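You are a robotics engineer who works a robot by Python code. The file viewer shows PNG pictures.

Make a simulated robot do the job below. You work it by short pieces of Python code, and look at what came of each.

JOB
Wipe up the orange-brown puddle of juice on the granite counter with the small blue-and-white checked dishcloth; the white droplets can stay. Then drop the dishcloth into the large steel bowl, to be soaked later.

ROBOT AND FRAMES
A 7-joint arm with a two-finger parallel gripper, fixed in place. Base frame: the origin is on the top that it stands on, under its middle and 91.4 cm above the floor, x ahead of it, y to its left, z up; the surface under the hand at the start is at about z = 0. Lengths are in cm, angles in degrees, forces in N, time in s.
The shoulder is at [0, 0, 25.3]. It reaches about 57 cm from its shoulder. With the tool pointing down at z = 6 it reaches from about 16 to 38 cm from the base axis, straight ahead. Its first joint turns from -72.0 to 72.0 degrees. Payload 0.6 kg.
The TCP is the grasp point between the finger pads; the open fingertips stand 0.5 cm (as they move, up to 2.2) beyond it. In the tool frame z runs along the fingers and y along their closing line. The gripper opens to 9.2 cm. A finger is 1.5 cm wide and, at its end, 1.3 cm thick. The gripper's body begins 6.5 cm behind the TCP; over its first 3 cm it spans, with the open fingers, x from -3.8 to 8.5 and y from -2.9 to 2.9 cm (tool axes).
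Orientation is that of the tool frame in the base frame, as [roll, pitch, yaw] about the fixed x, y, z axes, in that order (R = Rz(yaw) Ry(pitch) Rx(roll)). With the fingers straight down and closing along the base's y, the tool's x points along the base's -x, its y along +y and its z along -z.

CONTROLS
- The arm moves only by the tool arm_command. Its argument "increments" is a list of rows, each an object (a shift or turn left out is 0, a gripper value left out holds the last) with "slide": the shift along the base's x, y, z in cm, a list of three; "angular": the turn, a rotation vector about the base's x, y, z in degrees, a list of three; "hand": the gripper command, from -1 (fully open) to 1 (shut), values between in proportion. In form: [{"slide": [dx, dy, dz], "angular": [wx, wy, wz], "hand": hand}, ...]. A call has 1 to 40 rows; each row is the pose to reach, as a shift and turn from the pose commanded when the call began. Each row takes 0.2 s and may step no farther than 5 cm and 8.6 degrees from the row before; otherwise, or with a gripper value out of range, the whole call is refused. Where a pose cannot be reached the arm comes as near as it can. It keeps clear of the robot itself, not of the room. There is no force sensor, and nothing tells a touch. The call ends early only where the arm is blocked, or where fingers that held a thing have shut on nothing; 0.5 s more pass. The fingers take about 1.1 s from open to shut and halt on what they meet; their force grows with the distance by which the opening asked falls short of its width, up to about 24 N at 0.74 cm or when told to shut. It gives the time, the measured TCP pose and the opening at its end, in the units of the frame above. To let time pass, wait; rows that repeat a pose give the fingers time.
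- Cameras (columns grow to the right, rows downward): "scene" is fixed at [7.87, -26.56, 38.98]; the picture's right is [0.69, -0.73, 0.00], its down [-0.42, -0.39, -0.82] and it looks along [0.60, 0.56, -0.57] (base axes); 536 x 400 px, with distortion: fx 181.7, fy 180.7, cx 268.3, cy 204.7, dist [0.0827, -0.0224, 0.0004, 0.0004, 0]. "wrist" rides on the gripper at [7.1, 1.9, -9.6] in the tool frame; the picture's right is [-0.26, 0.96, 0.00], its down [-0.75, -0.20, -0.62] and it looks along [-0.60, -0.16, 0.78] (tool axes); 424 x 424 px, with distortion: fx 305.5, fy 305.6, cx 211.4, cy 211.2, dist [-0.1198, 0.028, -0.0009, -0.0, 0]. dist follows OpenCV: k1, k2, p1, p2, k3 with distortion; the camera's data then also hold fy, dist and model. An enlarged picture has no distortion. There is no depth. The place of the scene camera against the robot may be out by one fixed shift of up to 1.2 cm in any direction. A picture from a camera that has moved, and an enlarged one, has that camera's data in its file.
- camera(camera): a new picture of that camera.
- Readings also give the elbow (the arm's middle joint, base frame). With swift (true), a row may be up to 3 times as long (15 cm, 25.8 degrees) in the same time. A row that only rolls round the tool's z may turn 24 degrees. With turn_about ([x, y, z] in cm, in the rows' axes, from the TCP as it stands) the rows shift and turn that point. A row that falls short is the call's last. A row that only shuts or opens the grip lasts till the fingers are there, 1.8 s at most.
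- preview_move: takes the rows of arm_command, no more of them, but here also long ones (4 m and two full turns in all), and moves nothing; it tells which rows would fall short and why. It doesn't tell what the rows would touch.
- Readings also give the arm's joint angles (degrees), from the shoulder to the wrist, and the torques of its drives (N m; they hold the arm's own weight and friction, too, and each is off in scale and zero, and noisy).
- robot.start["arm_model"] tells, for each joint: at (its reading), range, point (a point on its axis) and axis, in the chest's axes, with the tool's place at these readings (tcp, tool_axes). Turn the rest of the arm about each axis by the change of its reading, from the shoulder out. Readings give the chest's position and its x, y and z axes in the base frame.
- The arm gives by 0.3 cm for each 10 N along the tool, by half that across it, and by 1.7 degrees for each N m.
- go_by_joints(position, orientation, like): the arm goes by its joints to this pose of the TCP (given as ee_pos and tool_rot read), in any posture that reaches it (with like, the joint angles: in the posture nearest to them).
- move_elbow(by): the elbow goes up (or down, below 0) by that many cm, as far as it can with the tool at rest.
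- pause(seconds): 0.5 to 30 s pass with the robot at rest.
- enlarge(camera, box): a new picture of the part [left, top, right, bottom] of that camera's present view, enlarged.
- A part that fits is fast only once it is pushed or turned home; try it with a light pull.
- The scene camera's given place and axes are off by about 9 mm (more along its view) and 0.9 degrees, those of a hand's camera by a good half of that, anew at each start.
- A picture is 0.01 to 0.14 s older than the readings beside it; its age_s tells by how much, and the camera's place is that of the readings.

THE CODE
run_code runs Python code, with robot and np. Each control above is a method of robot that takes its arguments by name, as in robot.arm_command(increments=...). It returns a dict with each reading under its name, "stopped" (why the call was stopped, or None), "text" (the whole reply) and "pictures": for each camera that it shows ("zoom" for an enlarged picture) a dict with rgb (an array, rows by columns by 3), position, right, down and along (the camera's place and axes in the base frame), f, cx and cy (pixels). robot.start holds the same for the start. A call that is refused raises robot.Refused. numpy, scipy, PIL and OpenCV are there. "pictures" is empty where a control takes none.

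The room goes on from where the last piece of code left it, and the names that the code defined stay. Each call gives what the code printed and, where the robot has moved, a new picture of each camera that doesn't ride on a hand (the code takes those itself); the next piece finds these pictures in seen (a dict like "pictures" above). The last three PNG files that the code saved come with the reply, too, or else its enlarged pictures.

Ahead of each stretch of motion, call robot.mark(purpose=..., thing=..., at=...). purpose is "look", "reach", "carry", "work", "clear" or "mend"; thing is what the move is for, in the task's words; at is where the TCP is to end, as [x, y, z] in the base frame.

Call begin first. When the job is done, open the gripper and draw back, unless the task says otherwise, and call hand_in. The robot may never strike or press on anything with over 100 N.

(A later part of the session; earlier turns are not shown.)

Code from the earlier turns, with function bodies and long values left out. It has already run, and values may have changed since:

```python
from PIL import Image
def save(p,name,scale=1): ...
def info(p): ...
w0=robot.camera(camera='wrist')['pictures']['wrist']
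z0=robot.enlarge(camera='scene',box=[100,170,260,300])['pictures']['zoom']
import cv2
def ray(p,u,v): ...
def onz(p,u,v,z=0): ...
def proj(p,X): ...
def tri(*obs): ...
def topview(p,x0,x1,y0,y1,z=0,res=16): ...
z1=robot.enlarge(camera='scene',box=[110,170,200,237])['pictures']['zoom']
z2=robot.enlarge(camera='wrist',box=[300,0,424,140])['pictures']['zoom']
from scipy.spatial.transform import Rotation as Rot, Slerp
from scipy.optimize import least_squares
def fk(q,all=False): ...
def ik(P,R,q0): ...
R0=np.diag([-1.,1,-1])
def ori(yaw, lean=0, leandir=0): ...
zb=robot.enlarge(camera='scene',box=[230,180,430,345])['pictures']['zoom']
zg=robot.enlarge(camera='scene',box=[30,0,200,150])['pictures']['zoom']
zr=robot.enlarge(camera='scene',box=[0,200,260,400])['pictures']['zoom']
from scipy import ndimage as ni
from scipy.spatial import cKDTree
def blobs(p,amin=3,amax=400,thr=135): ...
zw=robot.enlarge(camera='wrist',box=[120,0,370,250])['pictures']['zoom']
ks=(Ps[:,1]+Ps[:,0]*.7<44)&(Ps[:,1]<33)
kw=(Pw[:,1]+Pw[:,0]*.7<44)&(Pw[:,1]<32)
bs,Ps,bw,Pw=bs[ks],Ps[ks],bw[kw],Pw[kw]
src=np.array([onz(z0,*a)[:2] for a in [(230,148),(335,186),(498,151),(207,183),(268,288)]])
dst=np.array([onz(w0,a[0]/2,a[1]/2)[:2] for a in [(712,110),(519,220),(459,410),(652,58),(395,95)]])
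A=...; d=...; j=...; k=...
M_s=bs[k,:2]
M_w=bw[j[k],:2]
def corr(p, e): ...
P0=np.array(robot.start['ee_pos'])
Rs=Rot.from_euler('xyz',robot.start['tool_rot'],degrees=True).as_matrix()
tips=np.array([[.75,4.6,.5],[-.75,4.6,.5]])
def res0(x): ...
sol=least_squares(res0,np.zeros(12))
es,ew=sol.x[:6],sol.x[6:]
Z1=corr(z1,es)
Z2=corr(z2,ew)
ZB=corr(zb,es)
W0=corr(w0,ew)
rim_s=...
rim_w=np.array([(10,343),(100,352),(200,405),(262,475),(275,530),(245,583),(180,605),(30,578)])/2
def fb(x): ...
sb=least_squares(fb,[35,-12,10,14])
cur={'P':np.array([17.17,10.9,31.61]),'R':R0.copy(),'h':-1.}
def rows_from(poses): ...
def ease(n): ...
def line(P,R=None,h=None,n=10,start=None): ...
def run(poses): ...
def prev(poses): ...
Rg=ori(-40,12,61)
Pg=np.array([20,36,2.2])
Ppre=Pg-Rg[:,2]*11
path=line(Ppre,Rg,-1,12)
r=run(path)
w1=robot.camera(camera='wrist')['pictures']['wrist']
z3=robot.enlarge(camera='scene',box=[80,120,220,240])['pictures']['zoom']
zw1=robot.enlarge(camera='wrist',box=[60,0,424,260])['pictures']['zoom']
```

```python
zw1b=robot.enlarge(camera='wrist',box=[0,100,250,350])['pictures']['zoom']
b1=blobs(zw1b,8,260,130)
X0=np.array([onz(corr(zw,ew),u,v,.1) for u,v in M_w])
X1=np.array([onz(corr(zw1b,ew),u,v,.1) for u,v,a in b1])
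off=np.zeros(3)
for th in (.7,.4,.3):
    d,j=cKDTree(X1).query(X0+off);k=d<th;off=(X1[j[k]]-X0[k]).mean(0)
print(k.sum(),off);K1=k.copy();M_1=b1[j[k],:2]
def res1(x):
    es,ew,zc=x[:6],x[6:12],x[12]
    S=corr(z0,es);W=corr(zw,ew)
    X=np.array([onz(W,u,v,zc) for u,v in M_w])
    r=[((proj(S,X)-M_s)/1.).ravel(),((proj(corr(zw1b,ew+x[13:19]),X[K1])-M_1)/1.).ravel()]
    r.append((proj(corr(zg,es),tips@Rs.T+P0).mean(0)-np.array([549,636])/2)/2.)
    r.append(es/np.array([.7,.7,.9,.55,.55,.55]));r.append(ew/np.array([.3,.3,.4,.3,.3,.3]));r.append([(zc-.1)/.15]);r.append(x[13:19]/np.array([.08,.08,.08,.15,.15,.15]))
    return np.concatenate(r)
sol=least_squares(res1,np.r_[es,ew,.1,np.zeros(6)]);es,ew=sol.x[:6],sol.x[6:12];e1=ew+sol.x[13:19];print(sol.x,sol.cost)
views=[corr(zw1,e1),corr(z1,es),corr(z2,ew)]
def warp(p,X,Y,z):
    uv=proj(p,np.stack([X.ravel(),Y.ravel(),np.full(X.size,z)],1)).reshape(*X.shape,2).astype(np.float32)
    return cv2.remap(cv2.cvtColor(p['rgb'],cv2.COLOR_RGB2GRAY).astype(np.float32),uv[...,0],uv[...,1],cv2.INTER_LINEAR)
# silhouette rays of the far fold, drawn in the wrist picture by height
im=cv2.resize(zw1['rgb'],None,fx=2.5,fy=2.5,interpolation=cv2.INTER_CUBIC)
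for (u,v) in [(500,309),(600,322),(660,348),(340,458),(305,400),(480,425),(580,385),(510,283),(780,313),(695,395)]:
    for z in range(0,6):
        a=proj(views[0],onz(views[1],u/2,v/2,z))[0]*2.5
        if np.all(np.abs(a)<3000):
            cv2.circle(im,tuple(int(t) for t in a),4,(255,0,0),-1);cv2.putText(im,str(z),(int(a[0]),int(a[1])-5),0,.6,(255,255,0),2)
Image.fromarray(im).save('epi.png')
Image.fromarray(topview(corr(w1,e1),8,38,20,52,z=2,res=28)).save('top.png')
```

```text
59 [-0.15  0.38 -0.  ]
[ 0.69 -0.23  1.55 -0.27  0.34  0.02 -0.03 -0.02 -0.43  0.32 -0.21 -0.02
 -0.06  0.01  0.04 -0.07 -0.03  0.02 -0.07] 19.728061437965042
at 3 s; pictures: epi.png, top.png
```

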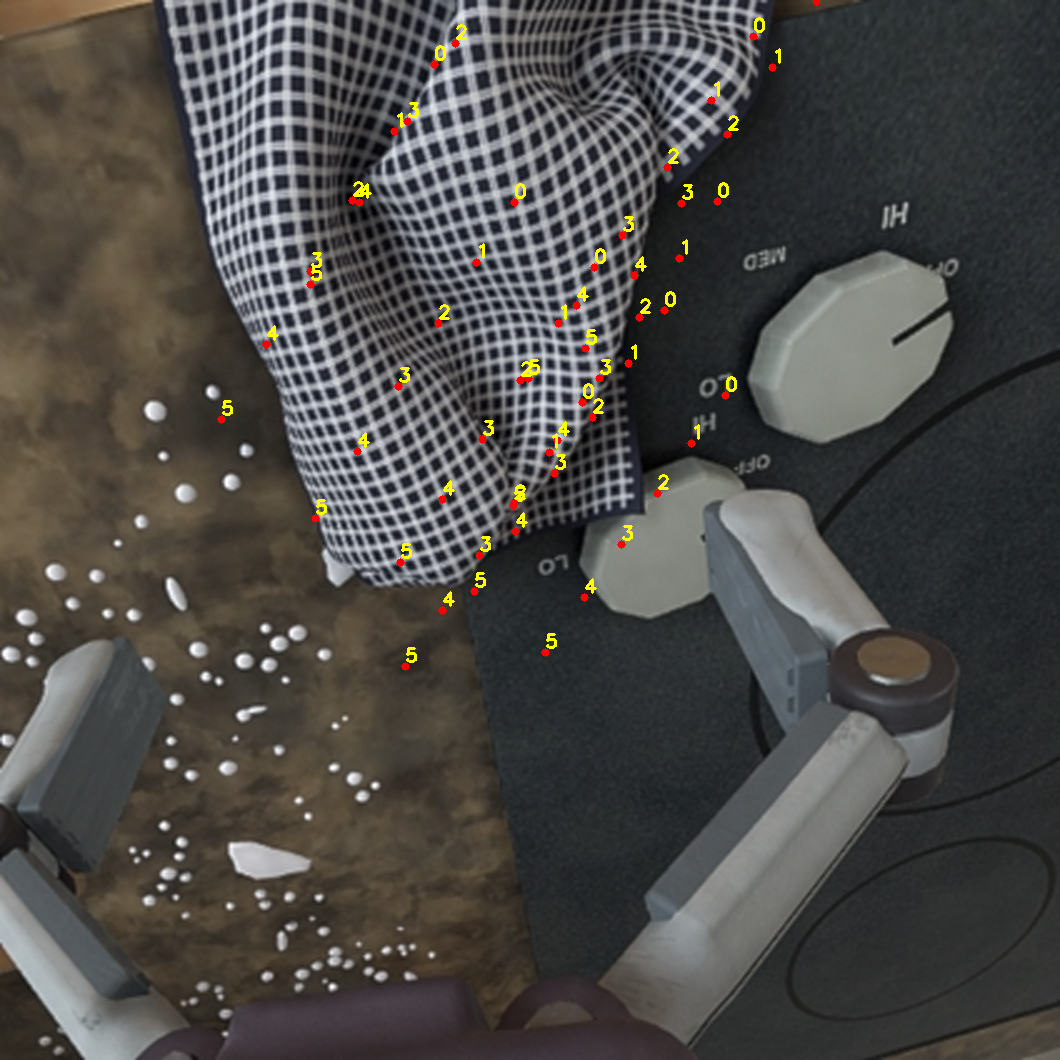

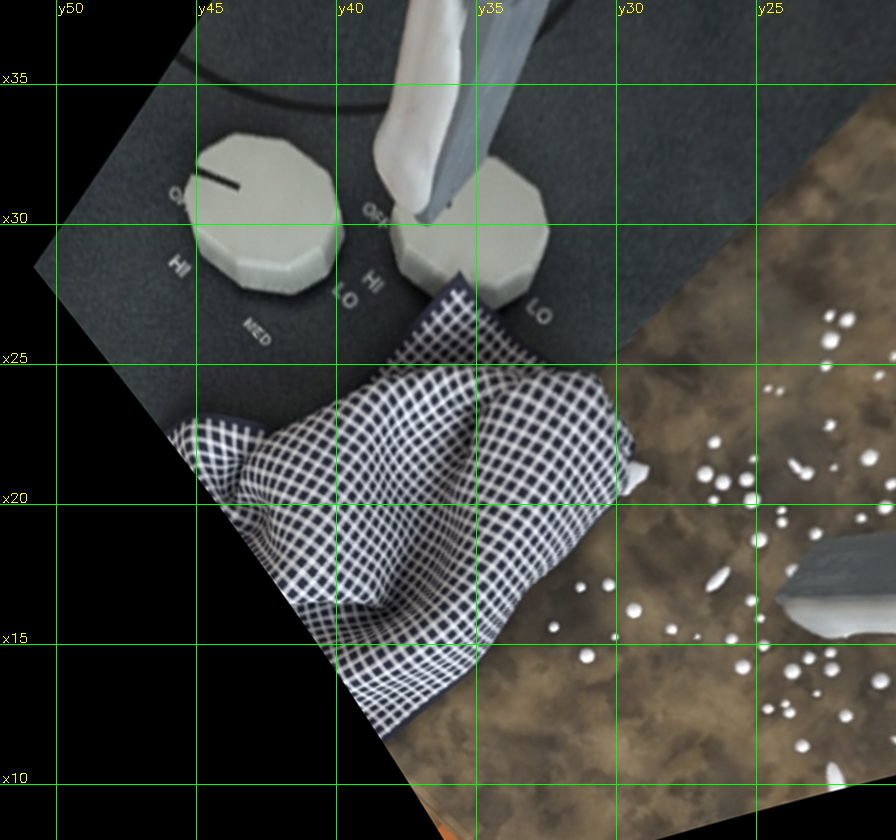

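```python
Rg=ori(-42,14,61.5);Pg=np.array([20.1,36.9,3.0])
print(ik(Pg,Rg,np.array(r['joint angles'])))
path=line(Pg,Rg,-1,8)
pr=prev(path)
if 'every row is in reach' in pr['text']:
    robot.mark(purpose='reach',thing='blue-and-white checked dishcloth',at=[float(v) for v in Pg])
    r=run(path+[(Pg,Rg,1)])
    w2=robot.camera(camera='wrist')['pictures']['wrist'];save(w2,'w2.png',2)
    z3=robot.enlarge(camera='scene',box=[95,140,215,240])['pictures']['zoom']; save(z3,'z3.png',2)
```

```text
(array([-61.6 ,  85.03,  10.79,  23.3 ,  19.35,  55.98,  85.66]), np.float64(0.00043881325019694983))
every row is in reach
time_s: 8.0
ee_pos: [20.27, 36.97, 2.97]
tool_rot: [166.3, -3.3, 138.6]
finger_gap: 0.33
joint angles: [-61.9, 86.6, 11.5, 19.8, 21.4, 57.5, 83.3]
joint torques: [-0.08, -4.08, -0.19, -1.35, -0.1, -0.15, -0.01]
elbow: [8.76, 16.87, 24.33]
joints allow a turn about the tool's z of: [90.0, -300.0]
chest position: [-0.02, -0.06, 25.36]
chest axes: [[1.0, 0.0, 0.0], [0.0, 1.0, 0.0], [0.0, 0.0, 1.0]]
cmd [20.1 36.9  3. ]
at 8 s; pictures: scene, w2.png, z3.png
```

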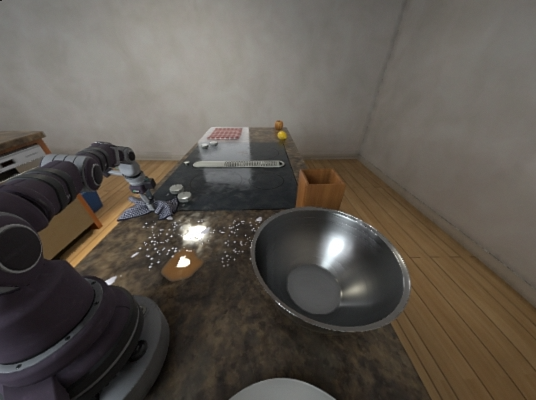

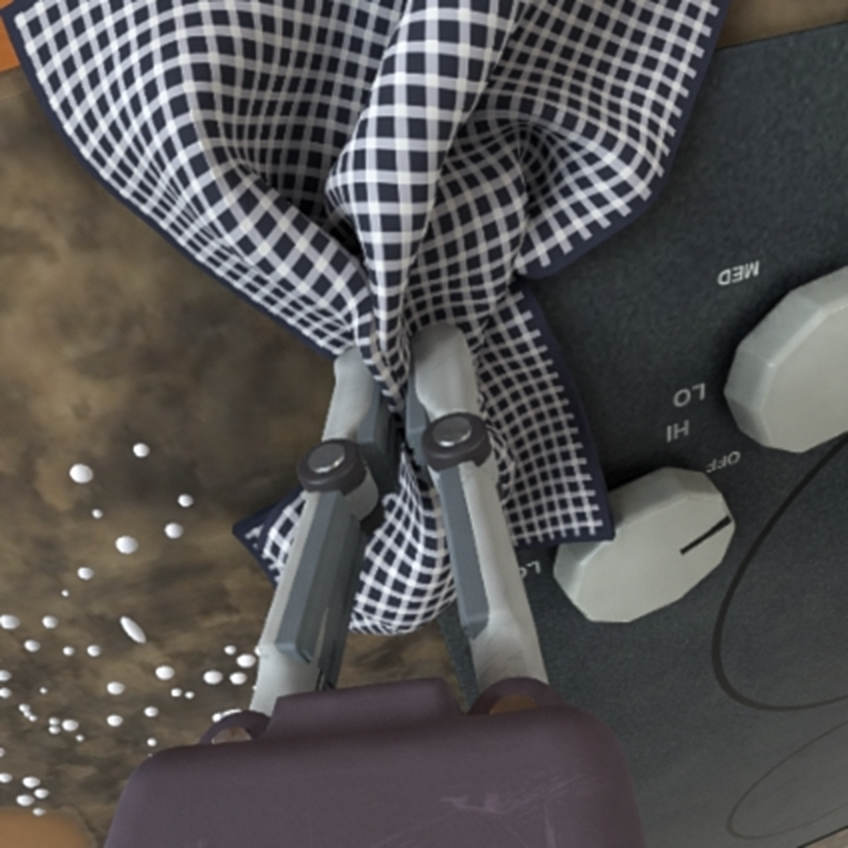

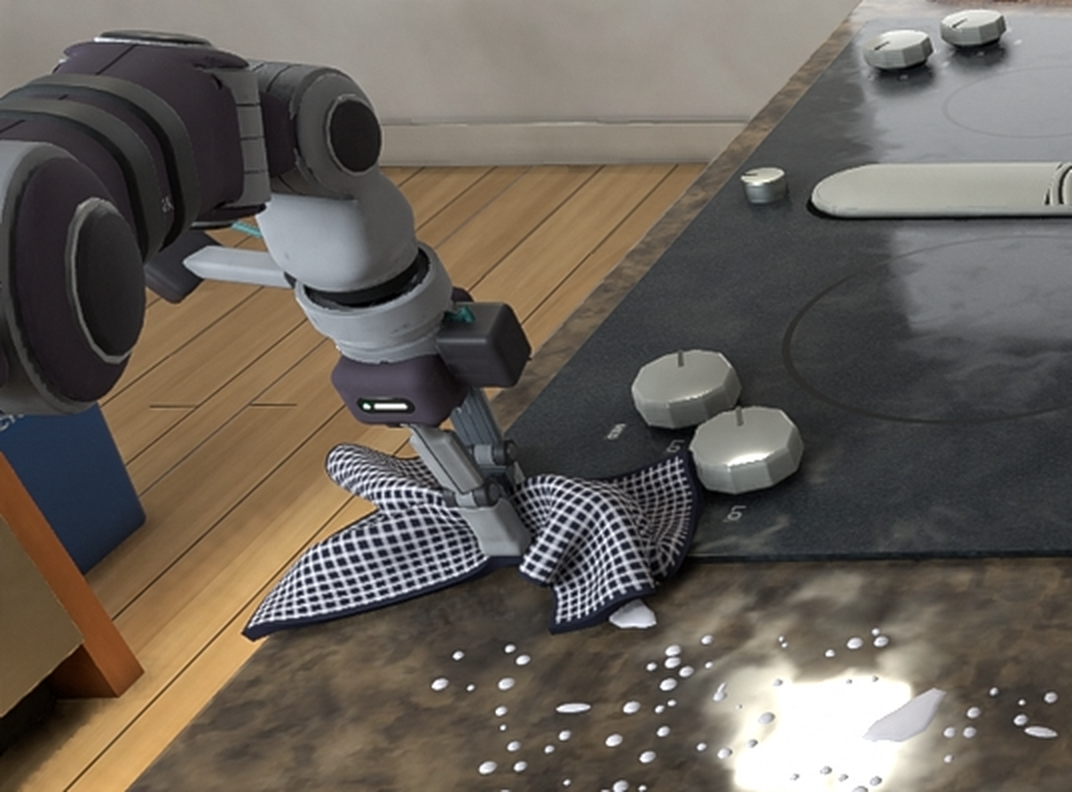

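```python
from math import comb
def bez(ctrl,R=None,h=None,n=15,rpow=1.):
    ctrl=np.array([cur['P']]+list(ctrl),float);m=len(ctrl)-1
    t=np.linspace(0,1,400);B=sum(comb(m,i)*((1-t)**(m-i)*t**i)[:,None]*ctrl[i] for i in range(m+1))
    s=np.r_[0,np.cumsum(np.linalg.norm(np.diff(B,axis=0),axis=1))];s/=s[-1]
    R=cur['R'] if R is None else R;h=cur['h'] if h is None else h
    sl=Slerp([0,1],Rot.from_matrix([cur['R'],R]))
    return [(np.array([np.interp(e,s,B[:,k]) for k in range(3)]),sl(e**rpow).as_matrix(),h) for e in ease(n)]
Rw=ori(-50);Pa=np.array([17.5,11,22.])
path=bez([(18.3,33.6,17),(19,28,24),Pa],Rw,1,17)
pr=prev(path)
if 'every row is in reach' in pr['text']:
    robot.mark(purpose='carry',thing='blue-and-white checked dishcloth',at=[float(v) for v in Pa])
    r=run(path)
    w3=robot.camera(camera='wrist')['pictures']['wrist'];save(w3,'w3.png',2)
    z3=robot.enlarge(camera='scene',box=[40,110,280,300])['pictures']['zoom']; save(z3,'z3.png',2)
```

```text
every row is in reach
time_s: 11.9
ee_pos: [17.41, 11.13, 22.09]
tool_rot: [180.0, 0.0, 130.0]
finger_gap: 0.33
joint angles: [19.5, -1.8, 50.1, 109.8, -4.3, 71.3, 84.6]
joint torques: [0.24, -1.75, -0.47, -1.34, -0.06, 0.1, -0.03]
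elbow: [1.52, 1.42, 44.28]
joints allow a turn about the tool's z of: [80.0, -270.0]
chest position: [-0.02, -0.06, 25.36]
chest axes: [[1.0, 0.0, 0.0], [0.0, 1.0, 0.0], [0.0, 0.0, 1.0]]
cmd [17.5 11.  22. ]
at 12 s; pictures: scene, w3.png, z3.png
```

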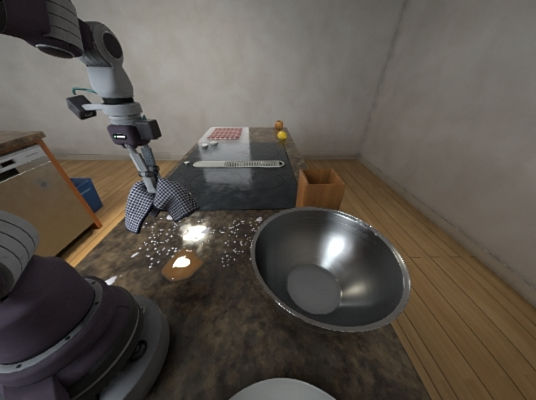

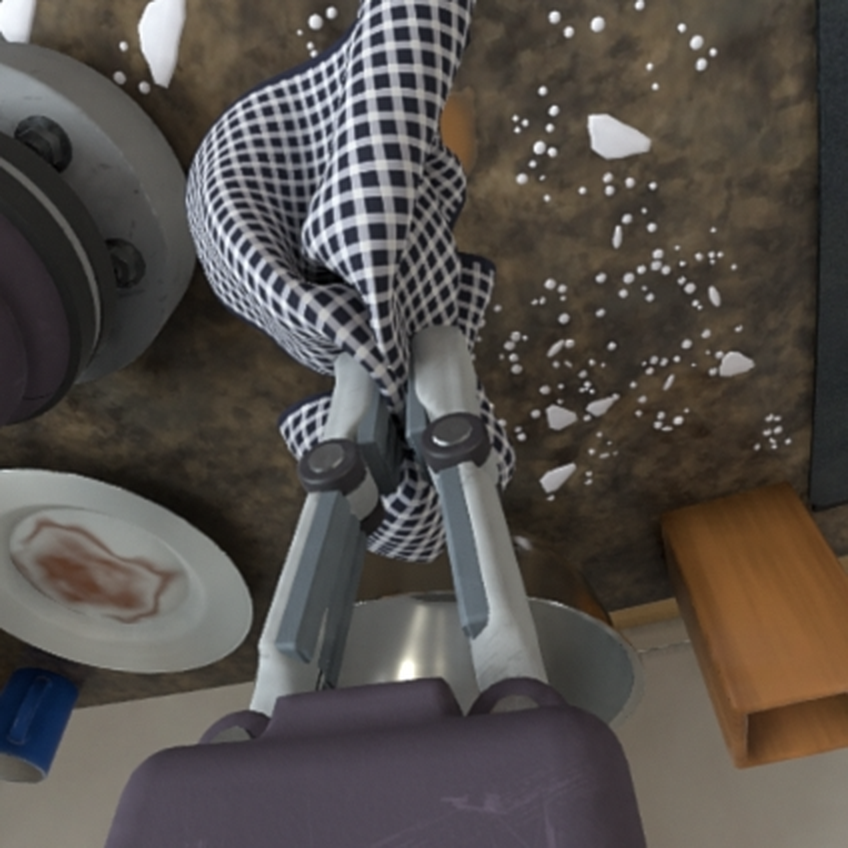

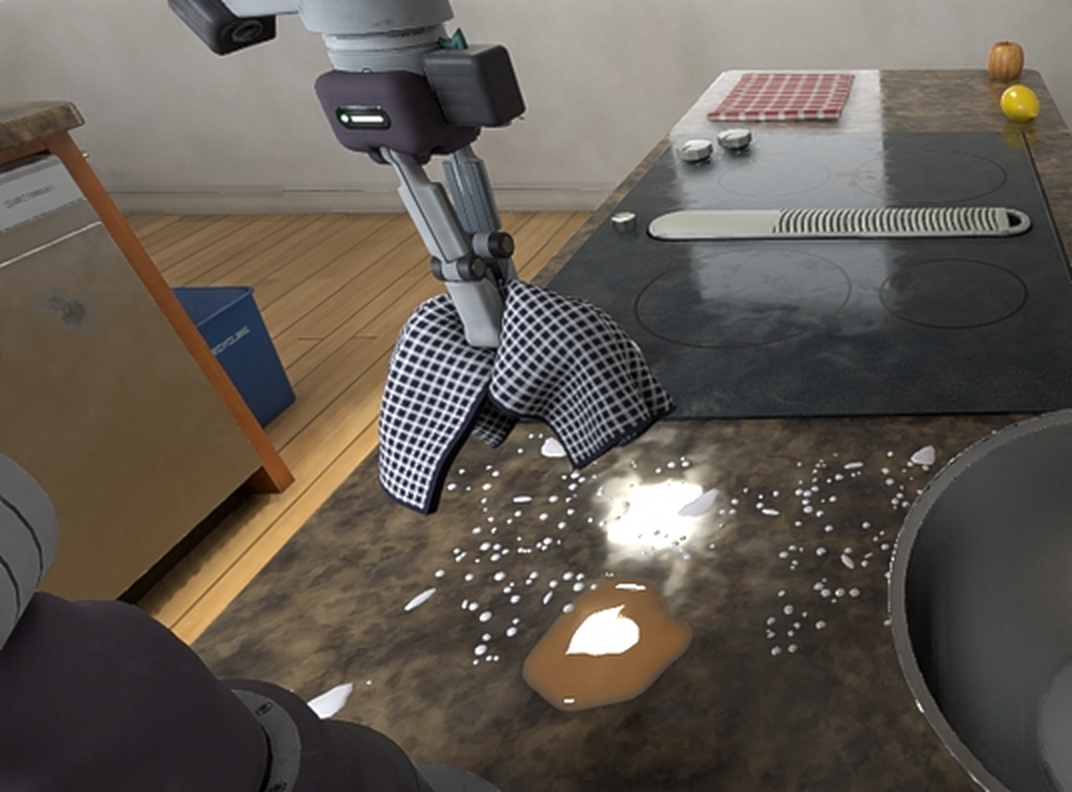

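```python
from scipy.interpolate import CubicSpline, PchipInterpolator
def spline(way,R=None,n=20,ramp=.2):
    W=np.array([cur['P']]+list(way),float)
    d=np.r_[0,np.cumsum(np.linalg.norm(np.diff(W,axis=0),axis=1))]
    t=np.linspace(0,d[-1],1000);B=np.c_[CubicSpline(d,W[:,:2],bc_type='natural')(t),PchipInterpolator(d,W[:,2])(t)]
    s=np.r_[0,np.cumsum(np.linalg.norm(np.diff(B,axis=0),axis=1))];L=s[-1];s/=L
    tt=(np.arange(n)+.5)/n;v=np.minimum(1,np.minimum(tt,1-tt)/ramp);e=np.cumsum(v)/v.sum();e=np.clip(e,0,1)
    R=cur['R'] if R is None else R;sl=Slerp([0,1],Rot.from_matrix([cur['R'],R]))
    print('length',round(L,1),'max step',round(L*v.max()/v.sum(),2))
    return [(np.array([np.interp(a,s,B[:,k]) for k in range(3)]),sl(a).as_matrix(),cur['h']) for a in e]
Rw=ori(-56)
path=spline([(21.3,3.3,12),(20.2,4.0,5.2),(17.9,6.9,2.9),(14.6,12.2,2.8)],Rw,22,.15)
print(np.array([p[0] for p in path]))
pr=prev(path)
if 'every row is in reach' in pr['text']:
    robot.mark(purpose='work',thing='orange-brown puddle of juice',at=[float(v) for v in path[-1][0]])
    r=run(path)
    w4=robot.camera(camera='wrist')['pictures']['wrist'];save(w4,'w4.png',2)
    z3=robot.enlarge(camera='scene',box=[110,200,250,305])['pictures']['zoom']; save(z3,'z3.png',2)
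```

```text
length 31.3 max step 1.67
[[17.6  10.82 21.85]
 [17.88 10.27 21.41]
 [18.35  9.38 20.64]
 [18.95  8.24 19.57]
 [19.51  7.15 18.44]
 [20.04  6.12 17.24]
 [20.51  5.16 15.95]
 [20.9   4.32 14.56]
 [21.19  3.64 13.06]
 [21.33  3.18 11.47]
 [21.3   3.01  9.81]
 [21.12  3.07  8.15]
 [20.77  3.38  6.55]
 [20.17  4.04  5.14]
 [19.38  4.97  4.  ]
 [18.5   6.08  3.13]
 [17.54  7.41  2.88]
 [16.63  8.81  2.84]
 [15.75 10.23  2.81]
 [15.11 11.32  2.8 ]
 [14.73 11.98  2.8 ]
 [14.6  12.2   2.8 ]]
every row is in reach
time_s: 16.8
ee_pos: [14.48, 12.28, 2.88]
tool_rot: [-180.0, 0.2, 124.3]
finger_gap: 0.33
joint angles: [-5.8, 45.6, 45.8, 132.0, 31.5, 10.8, 90.7]
joint torques: [0.09, -2.73, 1.93, -0.27, -0.24, 0.03, 0.01]
elbow: [14.71, 3.1, 37.47]
joints allow a turn about the tool's z of: [80.0, -260.0]
chest position: [-0.02, -0.06, 25.36]
chest axes: [[1.0, 0.0, 0.0], [0.0, 1.0, 0.0], [0.0, 0.0, 1.0]]
cmd [14.6 12.2  2.8]
at 17 s; pictures: scene, w4.png, z3.png
```

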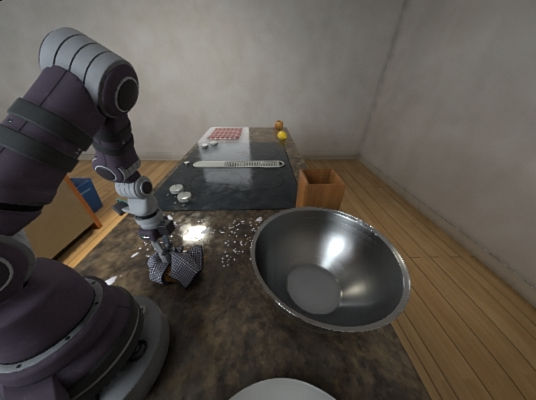

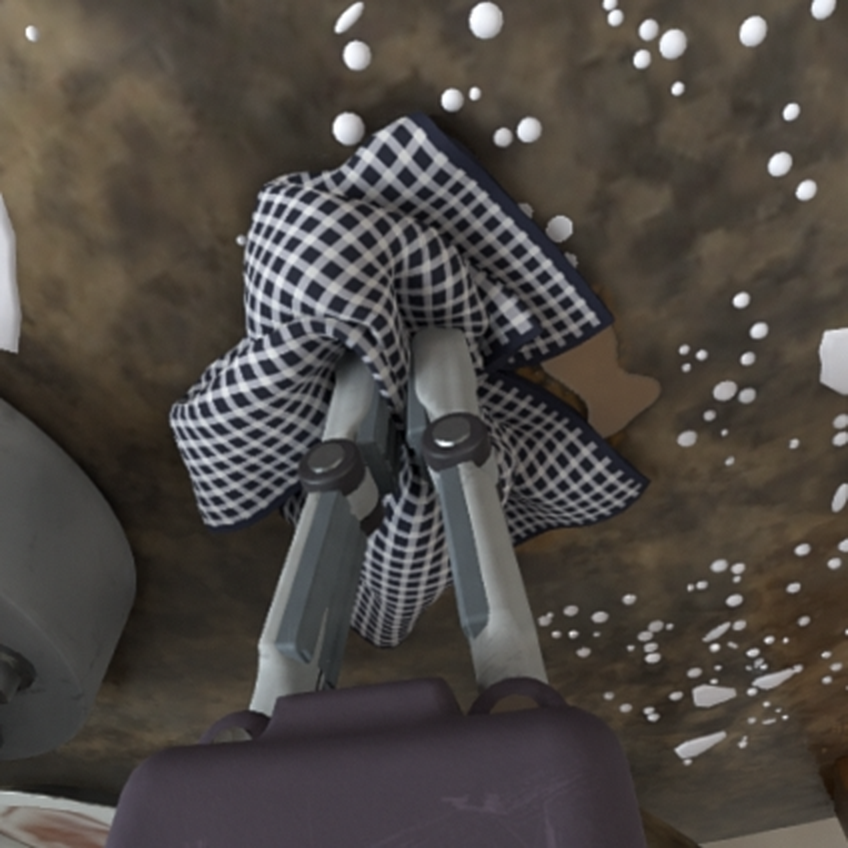

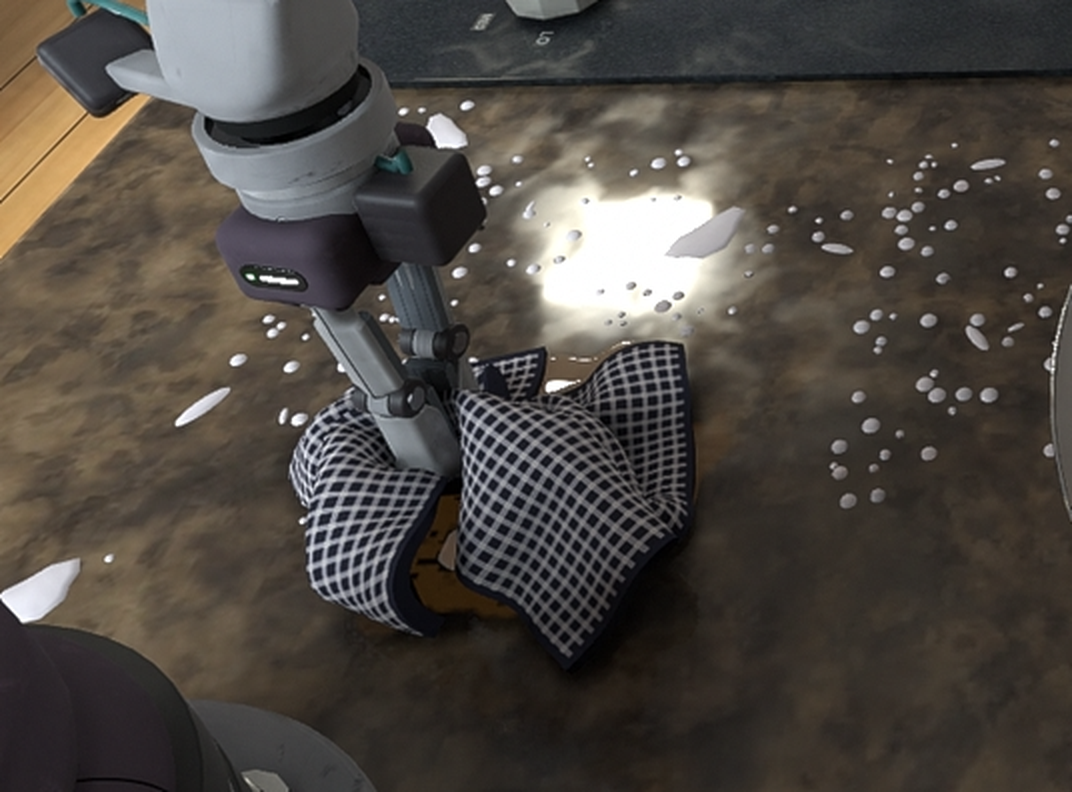

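```python
za=robot.enlarge(camera='scene',box=[135,235,215,295])['pictures']['zoom']; save(za,'za.png',2)
zc=robot.enlarge(camera='wrist',box=[220,110,370,290])['pictures']['zoom']; save(zc,'zc.png',2)
W0=corr(zw,ew)
im=zw['rgb'].astype(int);m=(im[...,0]-im[...,2]>60)&(im[...,0]>105);m[200:]=0
m=ni.binary_fill_holes(ni.binary_opening(m,iterations=2))
c=max(cv2.findContours(m.astype(np.uint8),cv2.RETR_EXTERNAL,cv2.CHAIN_APPROX_NONE)[0],key=len)[:,0]
pud=np.array([onz(W0,u,v,0) for u,v in c[::4]]);print(pud.min(0),pud.max(0),pud.mean(0))
def tv(p,res=30):
    im=topview(p,4,30,-4,22,0,res)
    for P in pud[::2]: cv2.circle(im,(int((22-P[1])*res),int((30-P[0])*res)),1,(0,255,255),-1)
    return im
Image.fromarray(np.hstack([tv(W0),tv(corr(w4,ew))])).save('top.png')
```

```text
[12.2  4.9 -0. ] [19.57 12.98  0.  ] [16.04  8.92  0.  ]
at 17 s; pictures: za.png, zc.png, top.png
```

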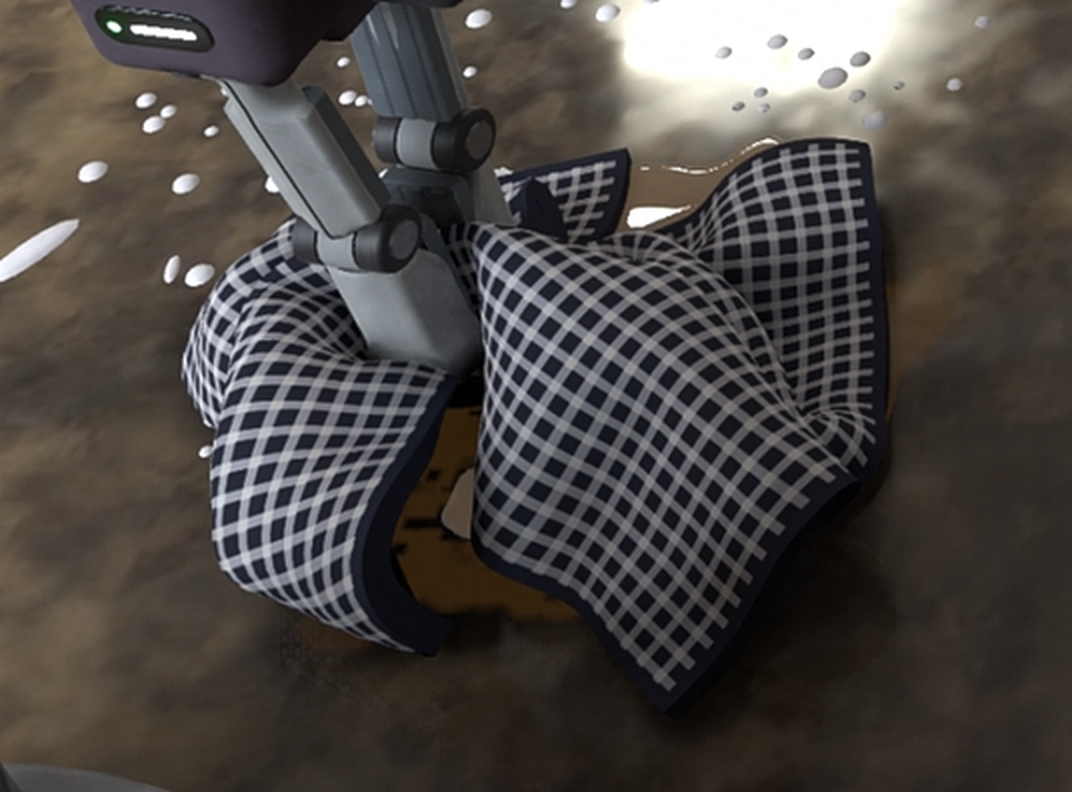

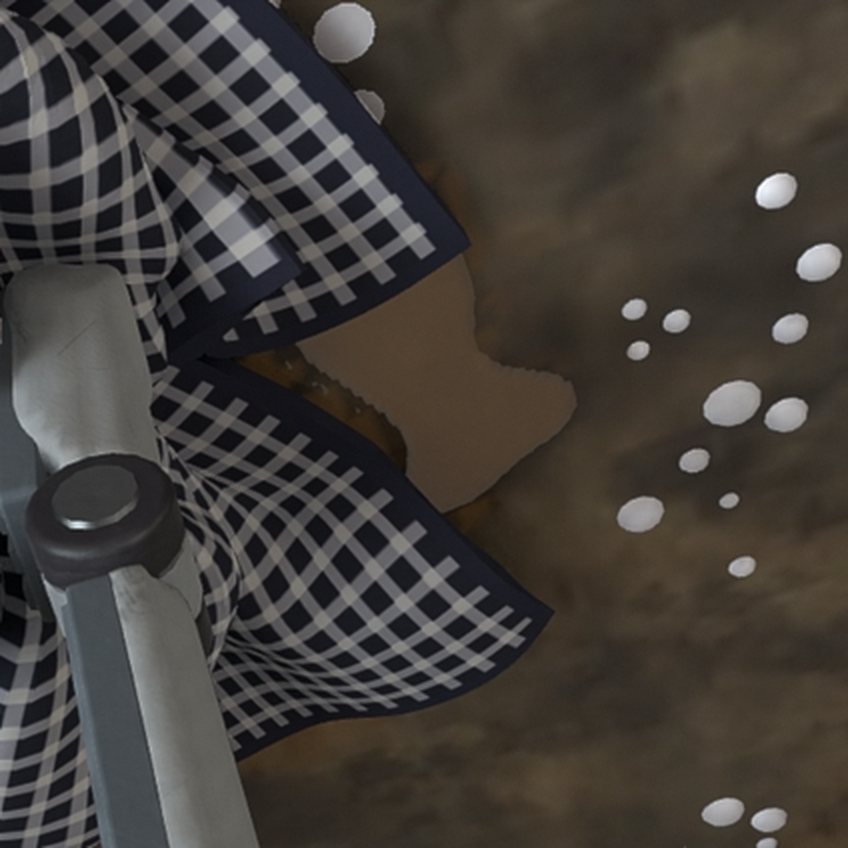

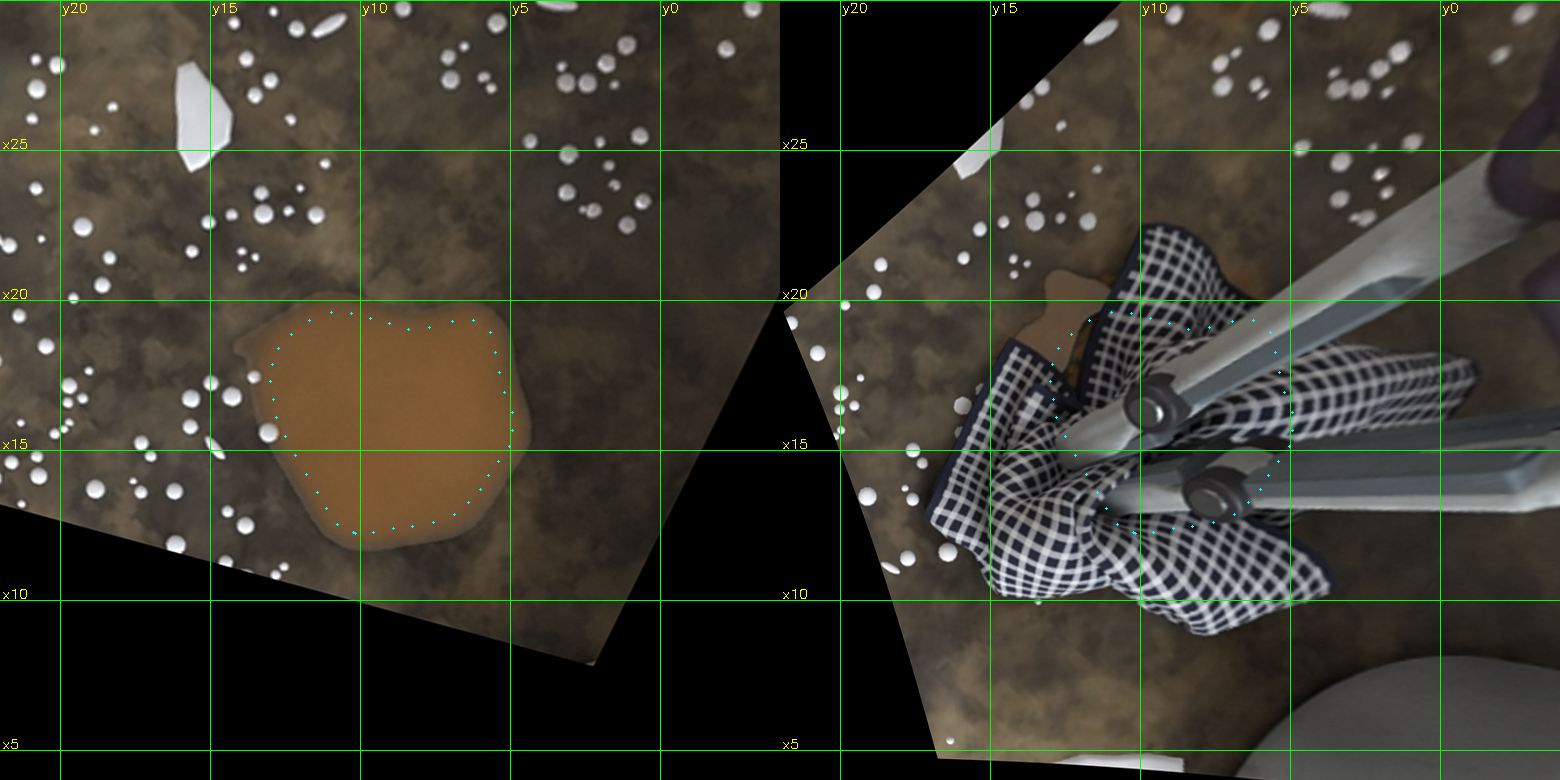

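```python
zz=2.7
way=[(16.6,14.0),(19.6,13.6),(20.8,10.3),(19.9,6.4),(17,4.7),(14,5.8),(12.6,8.6),(13.6,11.2),(16.2,11.9),(18.4,10.2),(18.2,7.6),(15.8,6.9),(14.5,8.8),(16.6,10.8),(20.5,13.5)]
path=spline([(x,y,zz) for x,y in way],Rw,40,.06)
pr=prev(path)
def look():
    global w,za
    w=robot.camera(camera='wrist')['pictures']['wrist'];save(w,'w.png',2)
    za=robot.enlarge(camera='scene',box=[125,215,245,305])['pictures']['zoom']; save(za,'za.png',2)
    Image.fromarray(np.hstack([tv(corr(za,es)),tv(corr(w,ew))])).save('top.png')
if 'every row is in reach' in pr['text']:
    robot.mark(purpose='work',thing='orange-brown puddle of juice',at=[float(v) for v in path[-1][0]])
    r=run(path);look()
```

```text
length 47.7 max step 1.27
every row is in reach
time_s: 25.2
ee_pos: [20.48, 13.45, 2.76]
tool_rot: [-179.9, 0.1, 124.3]
finger_gap: 0.33
joint angles: [-8.3, 50.0, 37.6, 111.7, 30.3, 21.9, 78.1]
joint torques: [-0.31, -3.14, 1.06, -1.04, 0.0, -0.08, -0.08]
elbow: [15.61, 3.44, 35.99]
joints allow a turn about the tool's z of: [100.0, -260.0]
chest position: [-0.02, -0.06, 25.36]
chest axes: [[1.0, 0.0, 0.0], [0.0, 1.0, 0.0], [0.0, 0.0, 1.0]]
cmd [20.5 13.5  2.7]
at 25 s; pictures: scene, w.png, za.png, top.png
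```

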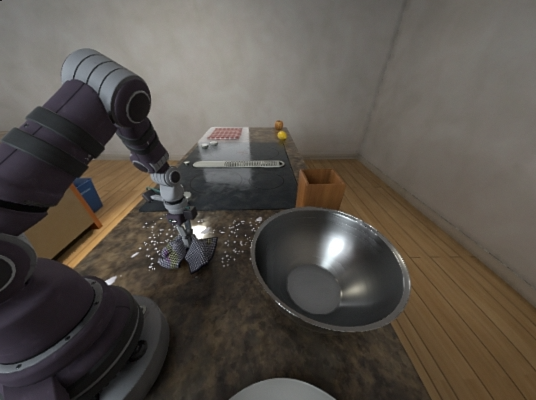

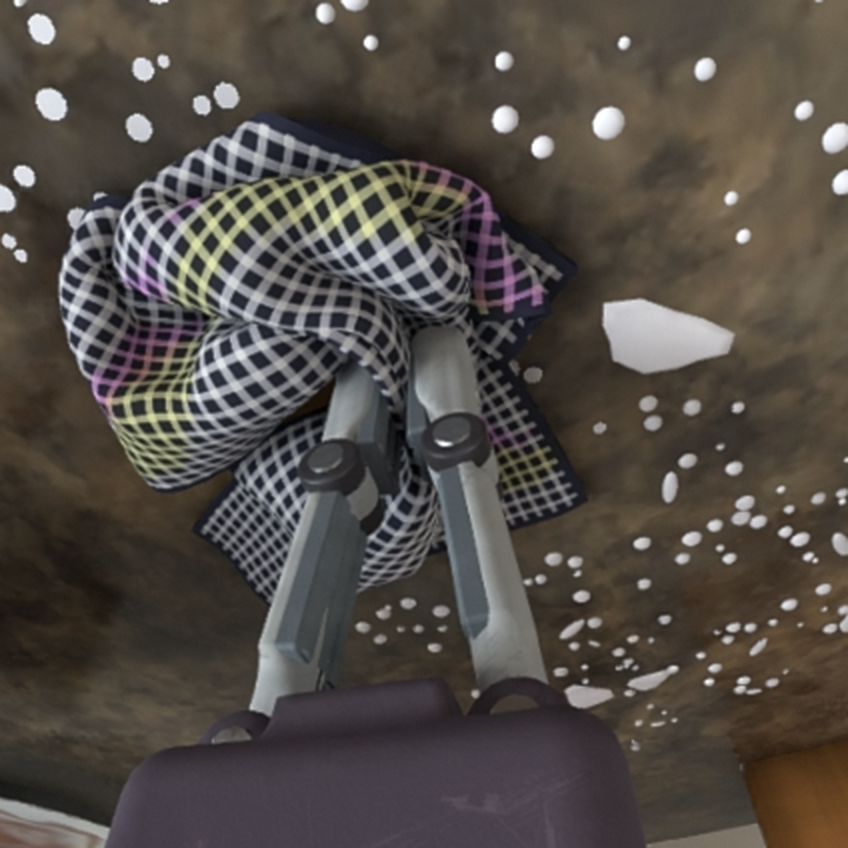

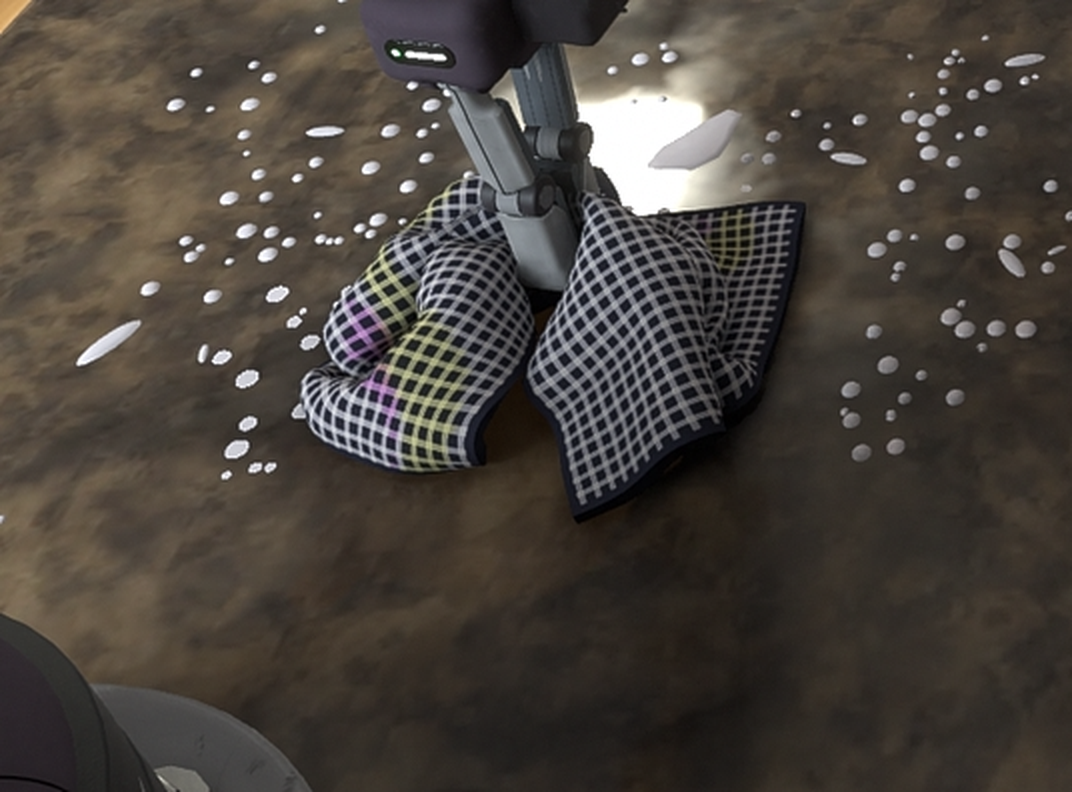

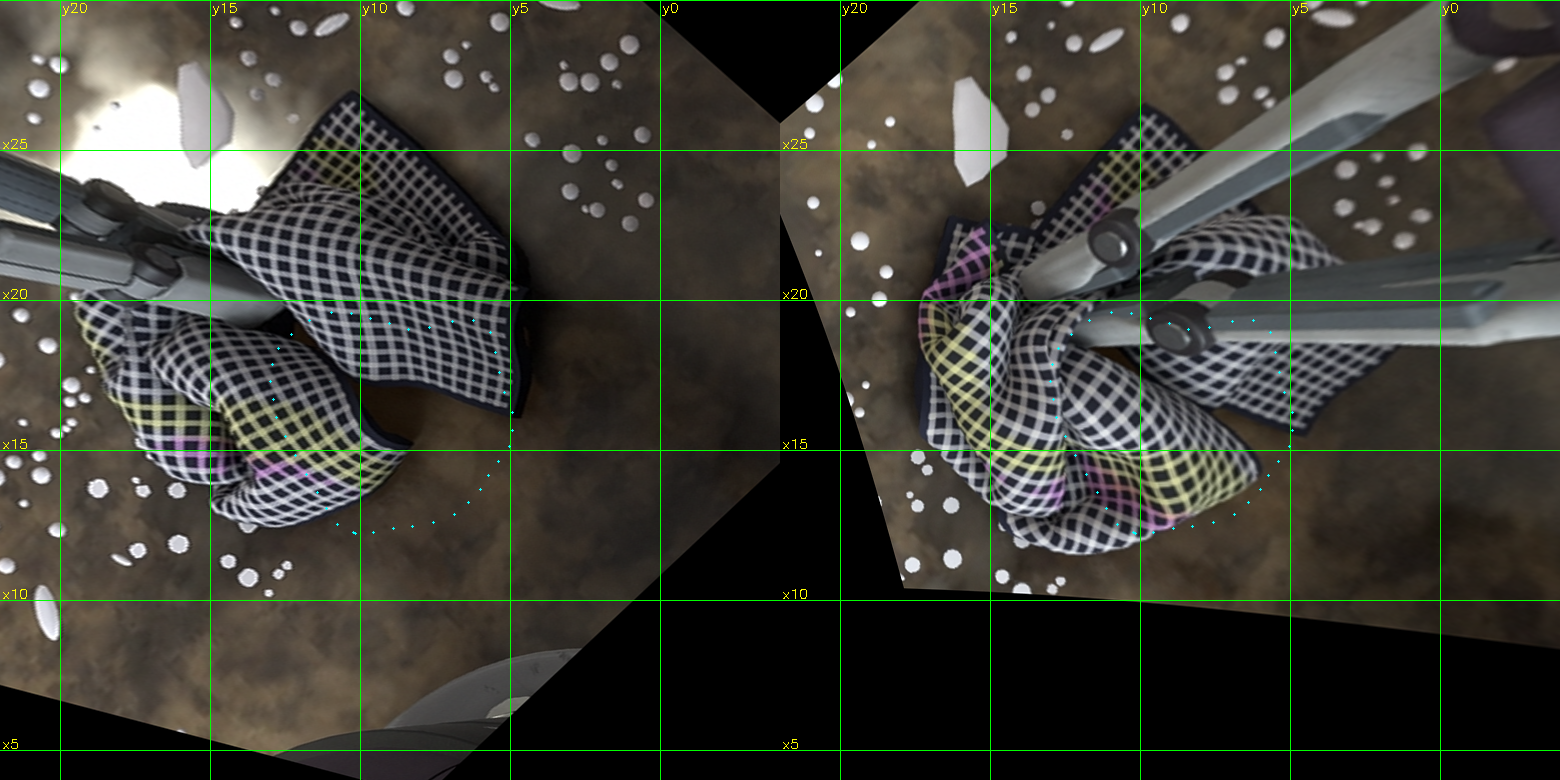

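```python
def raw(p,res=20,x0=2,x1=32,y0=-6,y1=24):
    xs=np.arange(x1,x0,-1/res);ys=np.arange(y1,y0,-1/res)
    X,Y=np.meshgrid(xs,ys,indexing='ij')
    uv=proj(p,np.stack([X.ravel(),Y.ravel(),np.zeros(X.size)],1)).reshape(*X.shape,2).astype(np.float32)
    return cv2.remap(p['rgb'],uv[...,0],uv[...,1],cv2.INTER_LINEAR).astype(np.float32)
def chroma(im):
    im=cv2.GaussianBlur(im,(0,0),2)+2;return np.log(im[...,0]/im[...,2])
def grid(im,res=20):
    im=np.ascontiguousarray(im)
    for x in range(5,31,5): cv2.line(im,(0,(32-x)*res),(12,(32-x)*res),(255,255,255),1);cv2.putText(im,f'x{x}',(2,(32-x)*res-2),0,0.45,(255,255,255),1)
    for y in range(-5,24,5): cv2.line(im,((24-y)*res,0),((24-y)*res,12),(255,255,255),1);cv2.putText(im,f'y{y}',((24-y)*res+2,12),0,0.45,(255,255,255),1)
    for P in pud[::2]: cv2.circle(im,(int((24-P[1])*res),int((32-P[0])*res)),1,(255,255,255),-1)
    return im
def cm(a,lo,hi): return grid(cv2.applyColorMap((np.clip((a-lo)/(hi-lo),0,1)*255).astype(np.uint8),cv2.COLORMAP_TURBO)[...,::-1])
A0=raw(corr(zr,es))
def compare(za,name='cmp.png'):
    A1=raw(corr(za,es))
    g=lambda a:grid(np.clip(a*2.2,0,255).astype(np.uint8))
    Image.fromarray(np.vstack([np.hstack([g(A0),g(A1)]),np.hstack([cm(chroma(A1),0,1.),cm(chroma(A1)-chroma(A0),-.2,.4)])])).save(name)
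compare(za)
```

```text
at 25 s; pictures: cmp.png
```

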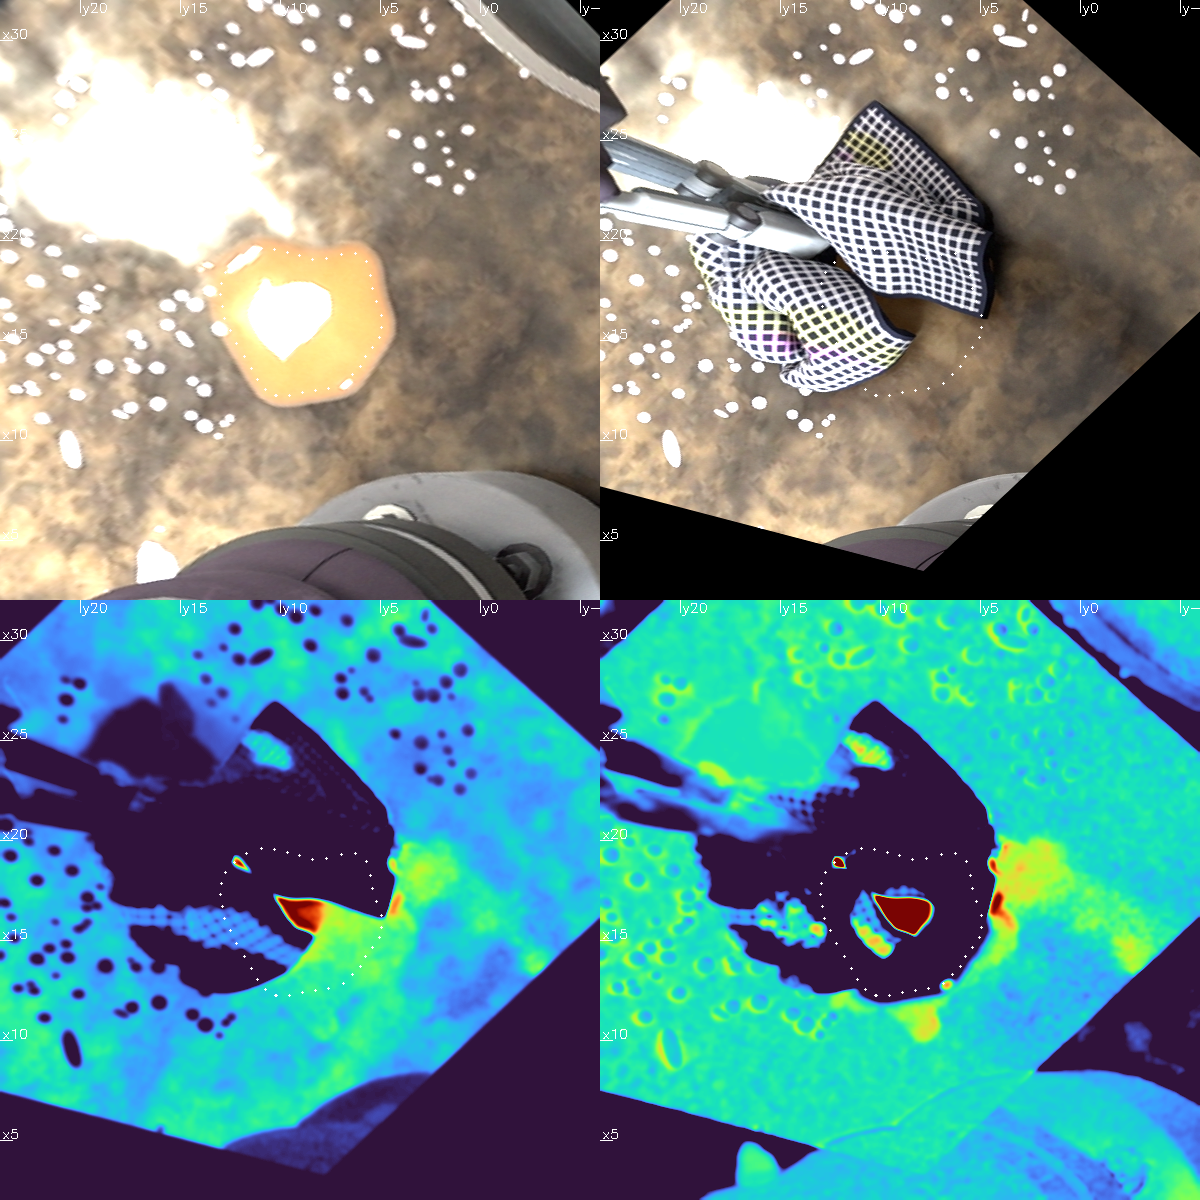

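```python
zz=2.6
way=[(21.2,11),(20.8,4),(19.4,1.2),(18.3,4),(18,10.5),(16.8,13),(15.7,10.5),(16.3,3.8),(15.4,2.2),(14,5),(12.8,9),(13,12.5)]
path=spline([(x,y,zz) for x,y in way],Rw,38,.06)
pr=prev(path)
if 'every row is in reach' in pr['text']:
    robot.mark(purpose='work',thing='orange-brown puddle of juice',at=[float(v) for v in path[-1][0]])
    r=run(path);look();save(za,'za.png',2);save(w,'w.png',2);compare(za)
```

```text
length 48.0 max step 1.34
every row is in reach
time_s: 33.2
ee_pos: [12.98, 12.47, 2.64]
tool_rot: [-179.9, 0.2, 124.3]
finger_gap: 0.33
joint angles: [-11.7, 43.7, 42.2, 135.5, 28.1, 8.2, 96.3]
joint torques: [-0.5, -2.11, 1.43, -0.73, -0.16, -0.24, -0.02]
elbow: [13.71, 4.42, 38.03]
joints allow a turn about the tool's z of: [70.0, -270.0]
chest position: [-0.02, -0.06, 25.36]
chest axes: [[1.0, 0.0, 0.0], [0.0, 1.0, 0.0], [0.0, 0.0, 1.0]]
cmd [13.  12.5  2.6]
at 33 s; pictures: scene, za.png, w.png, cmp.png
```

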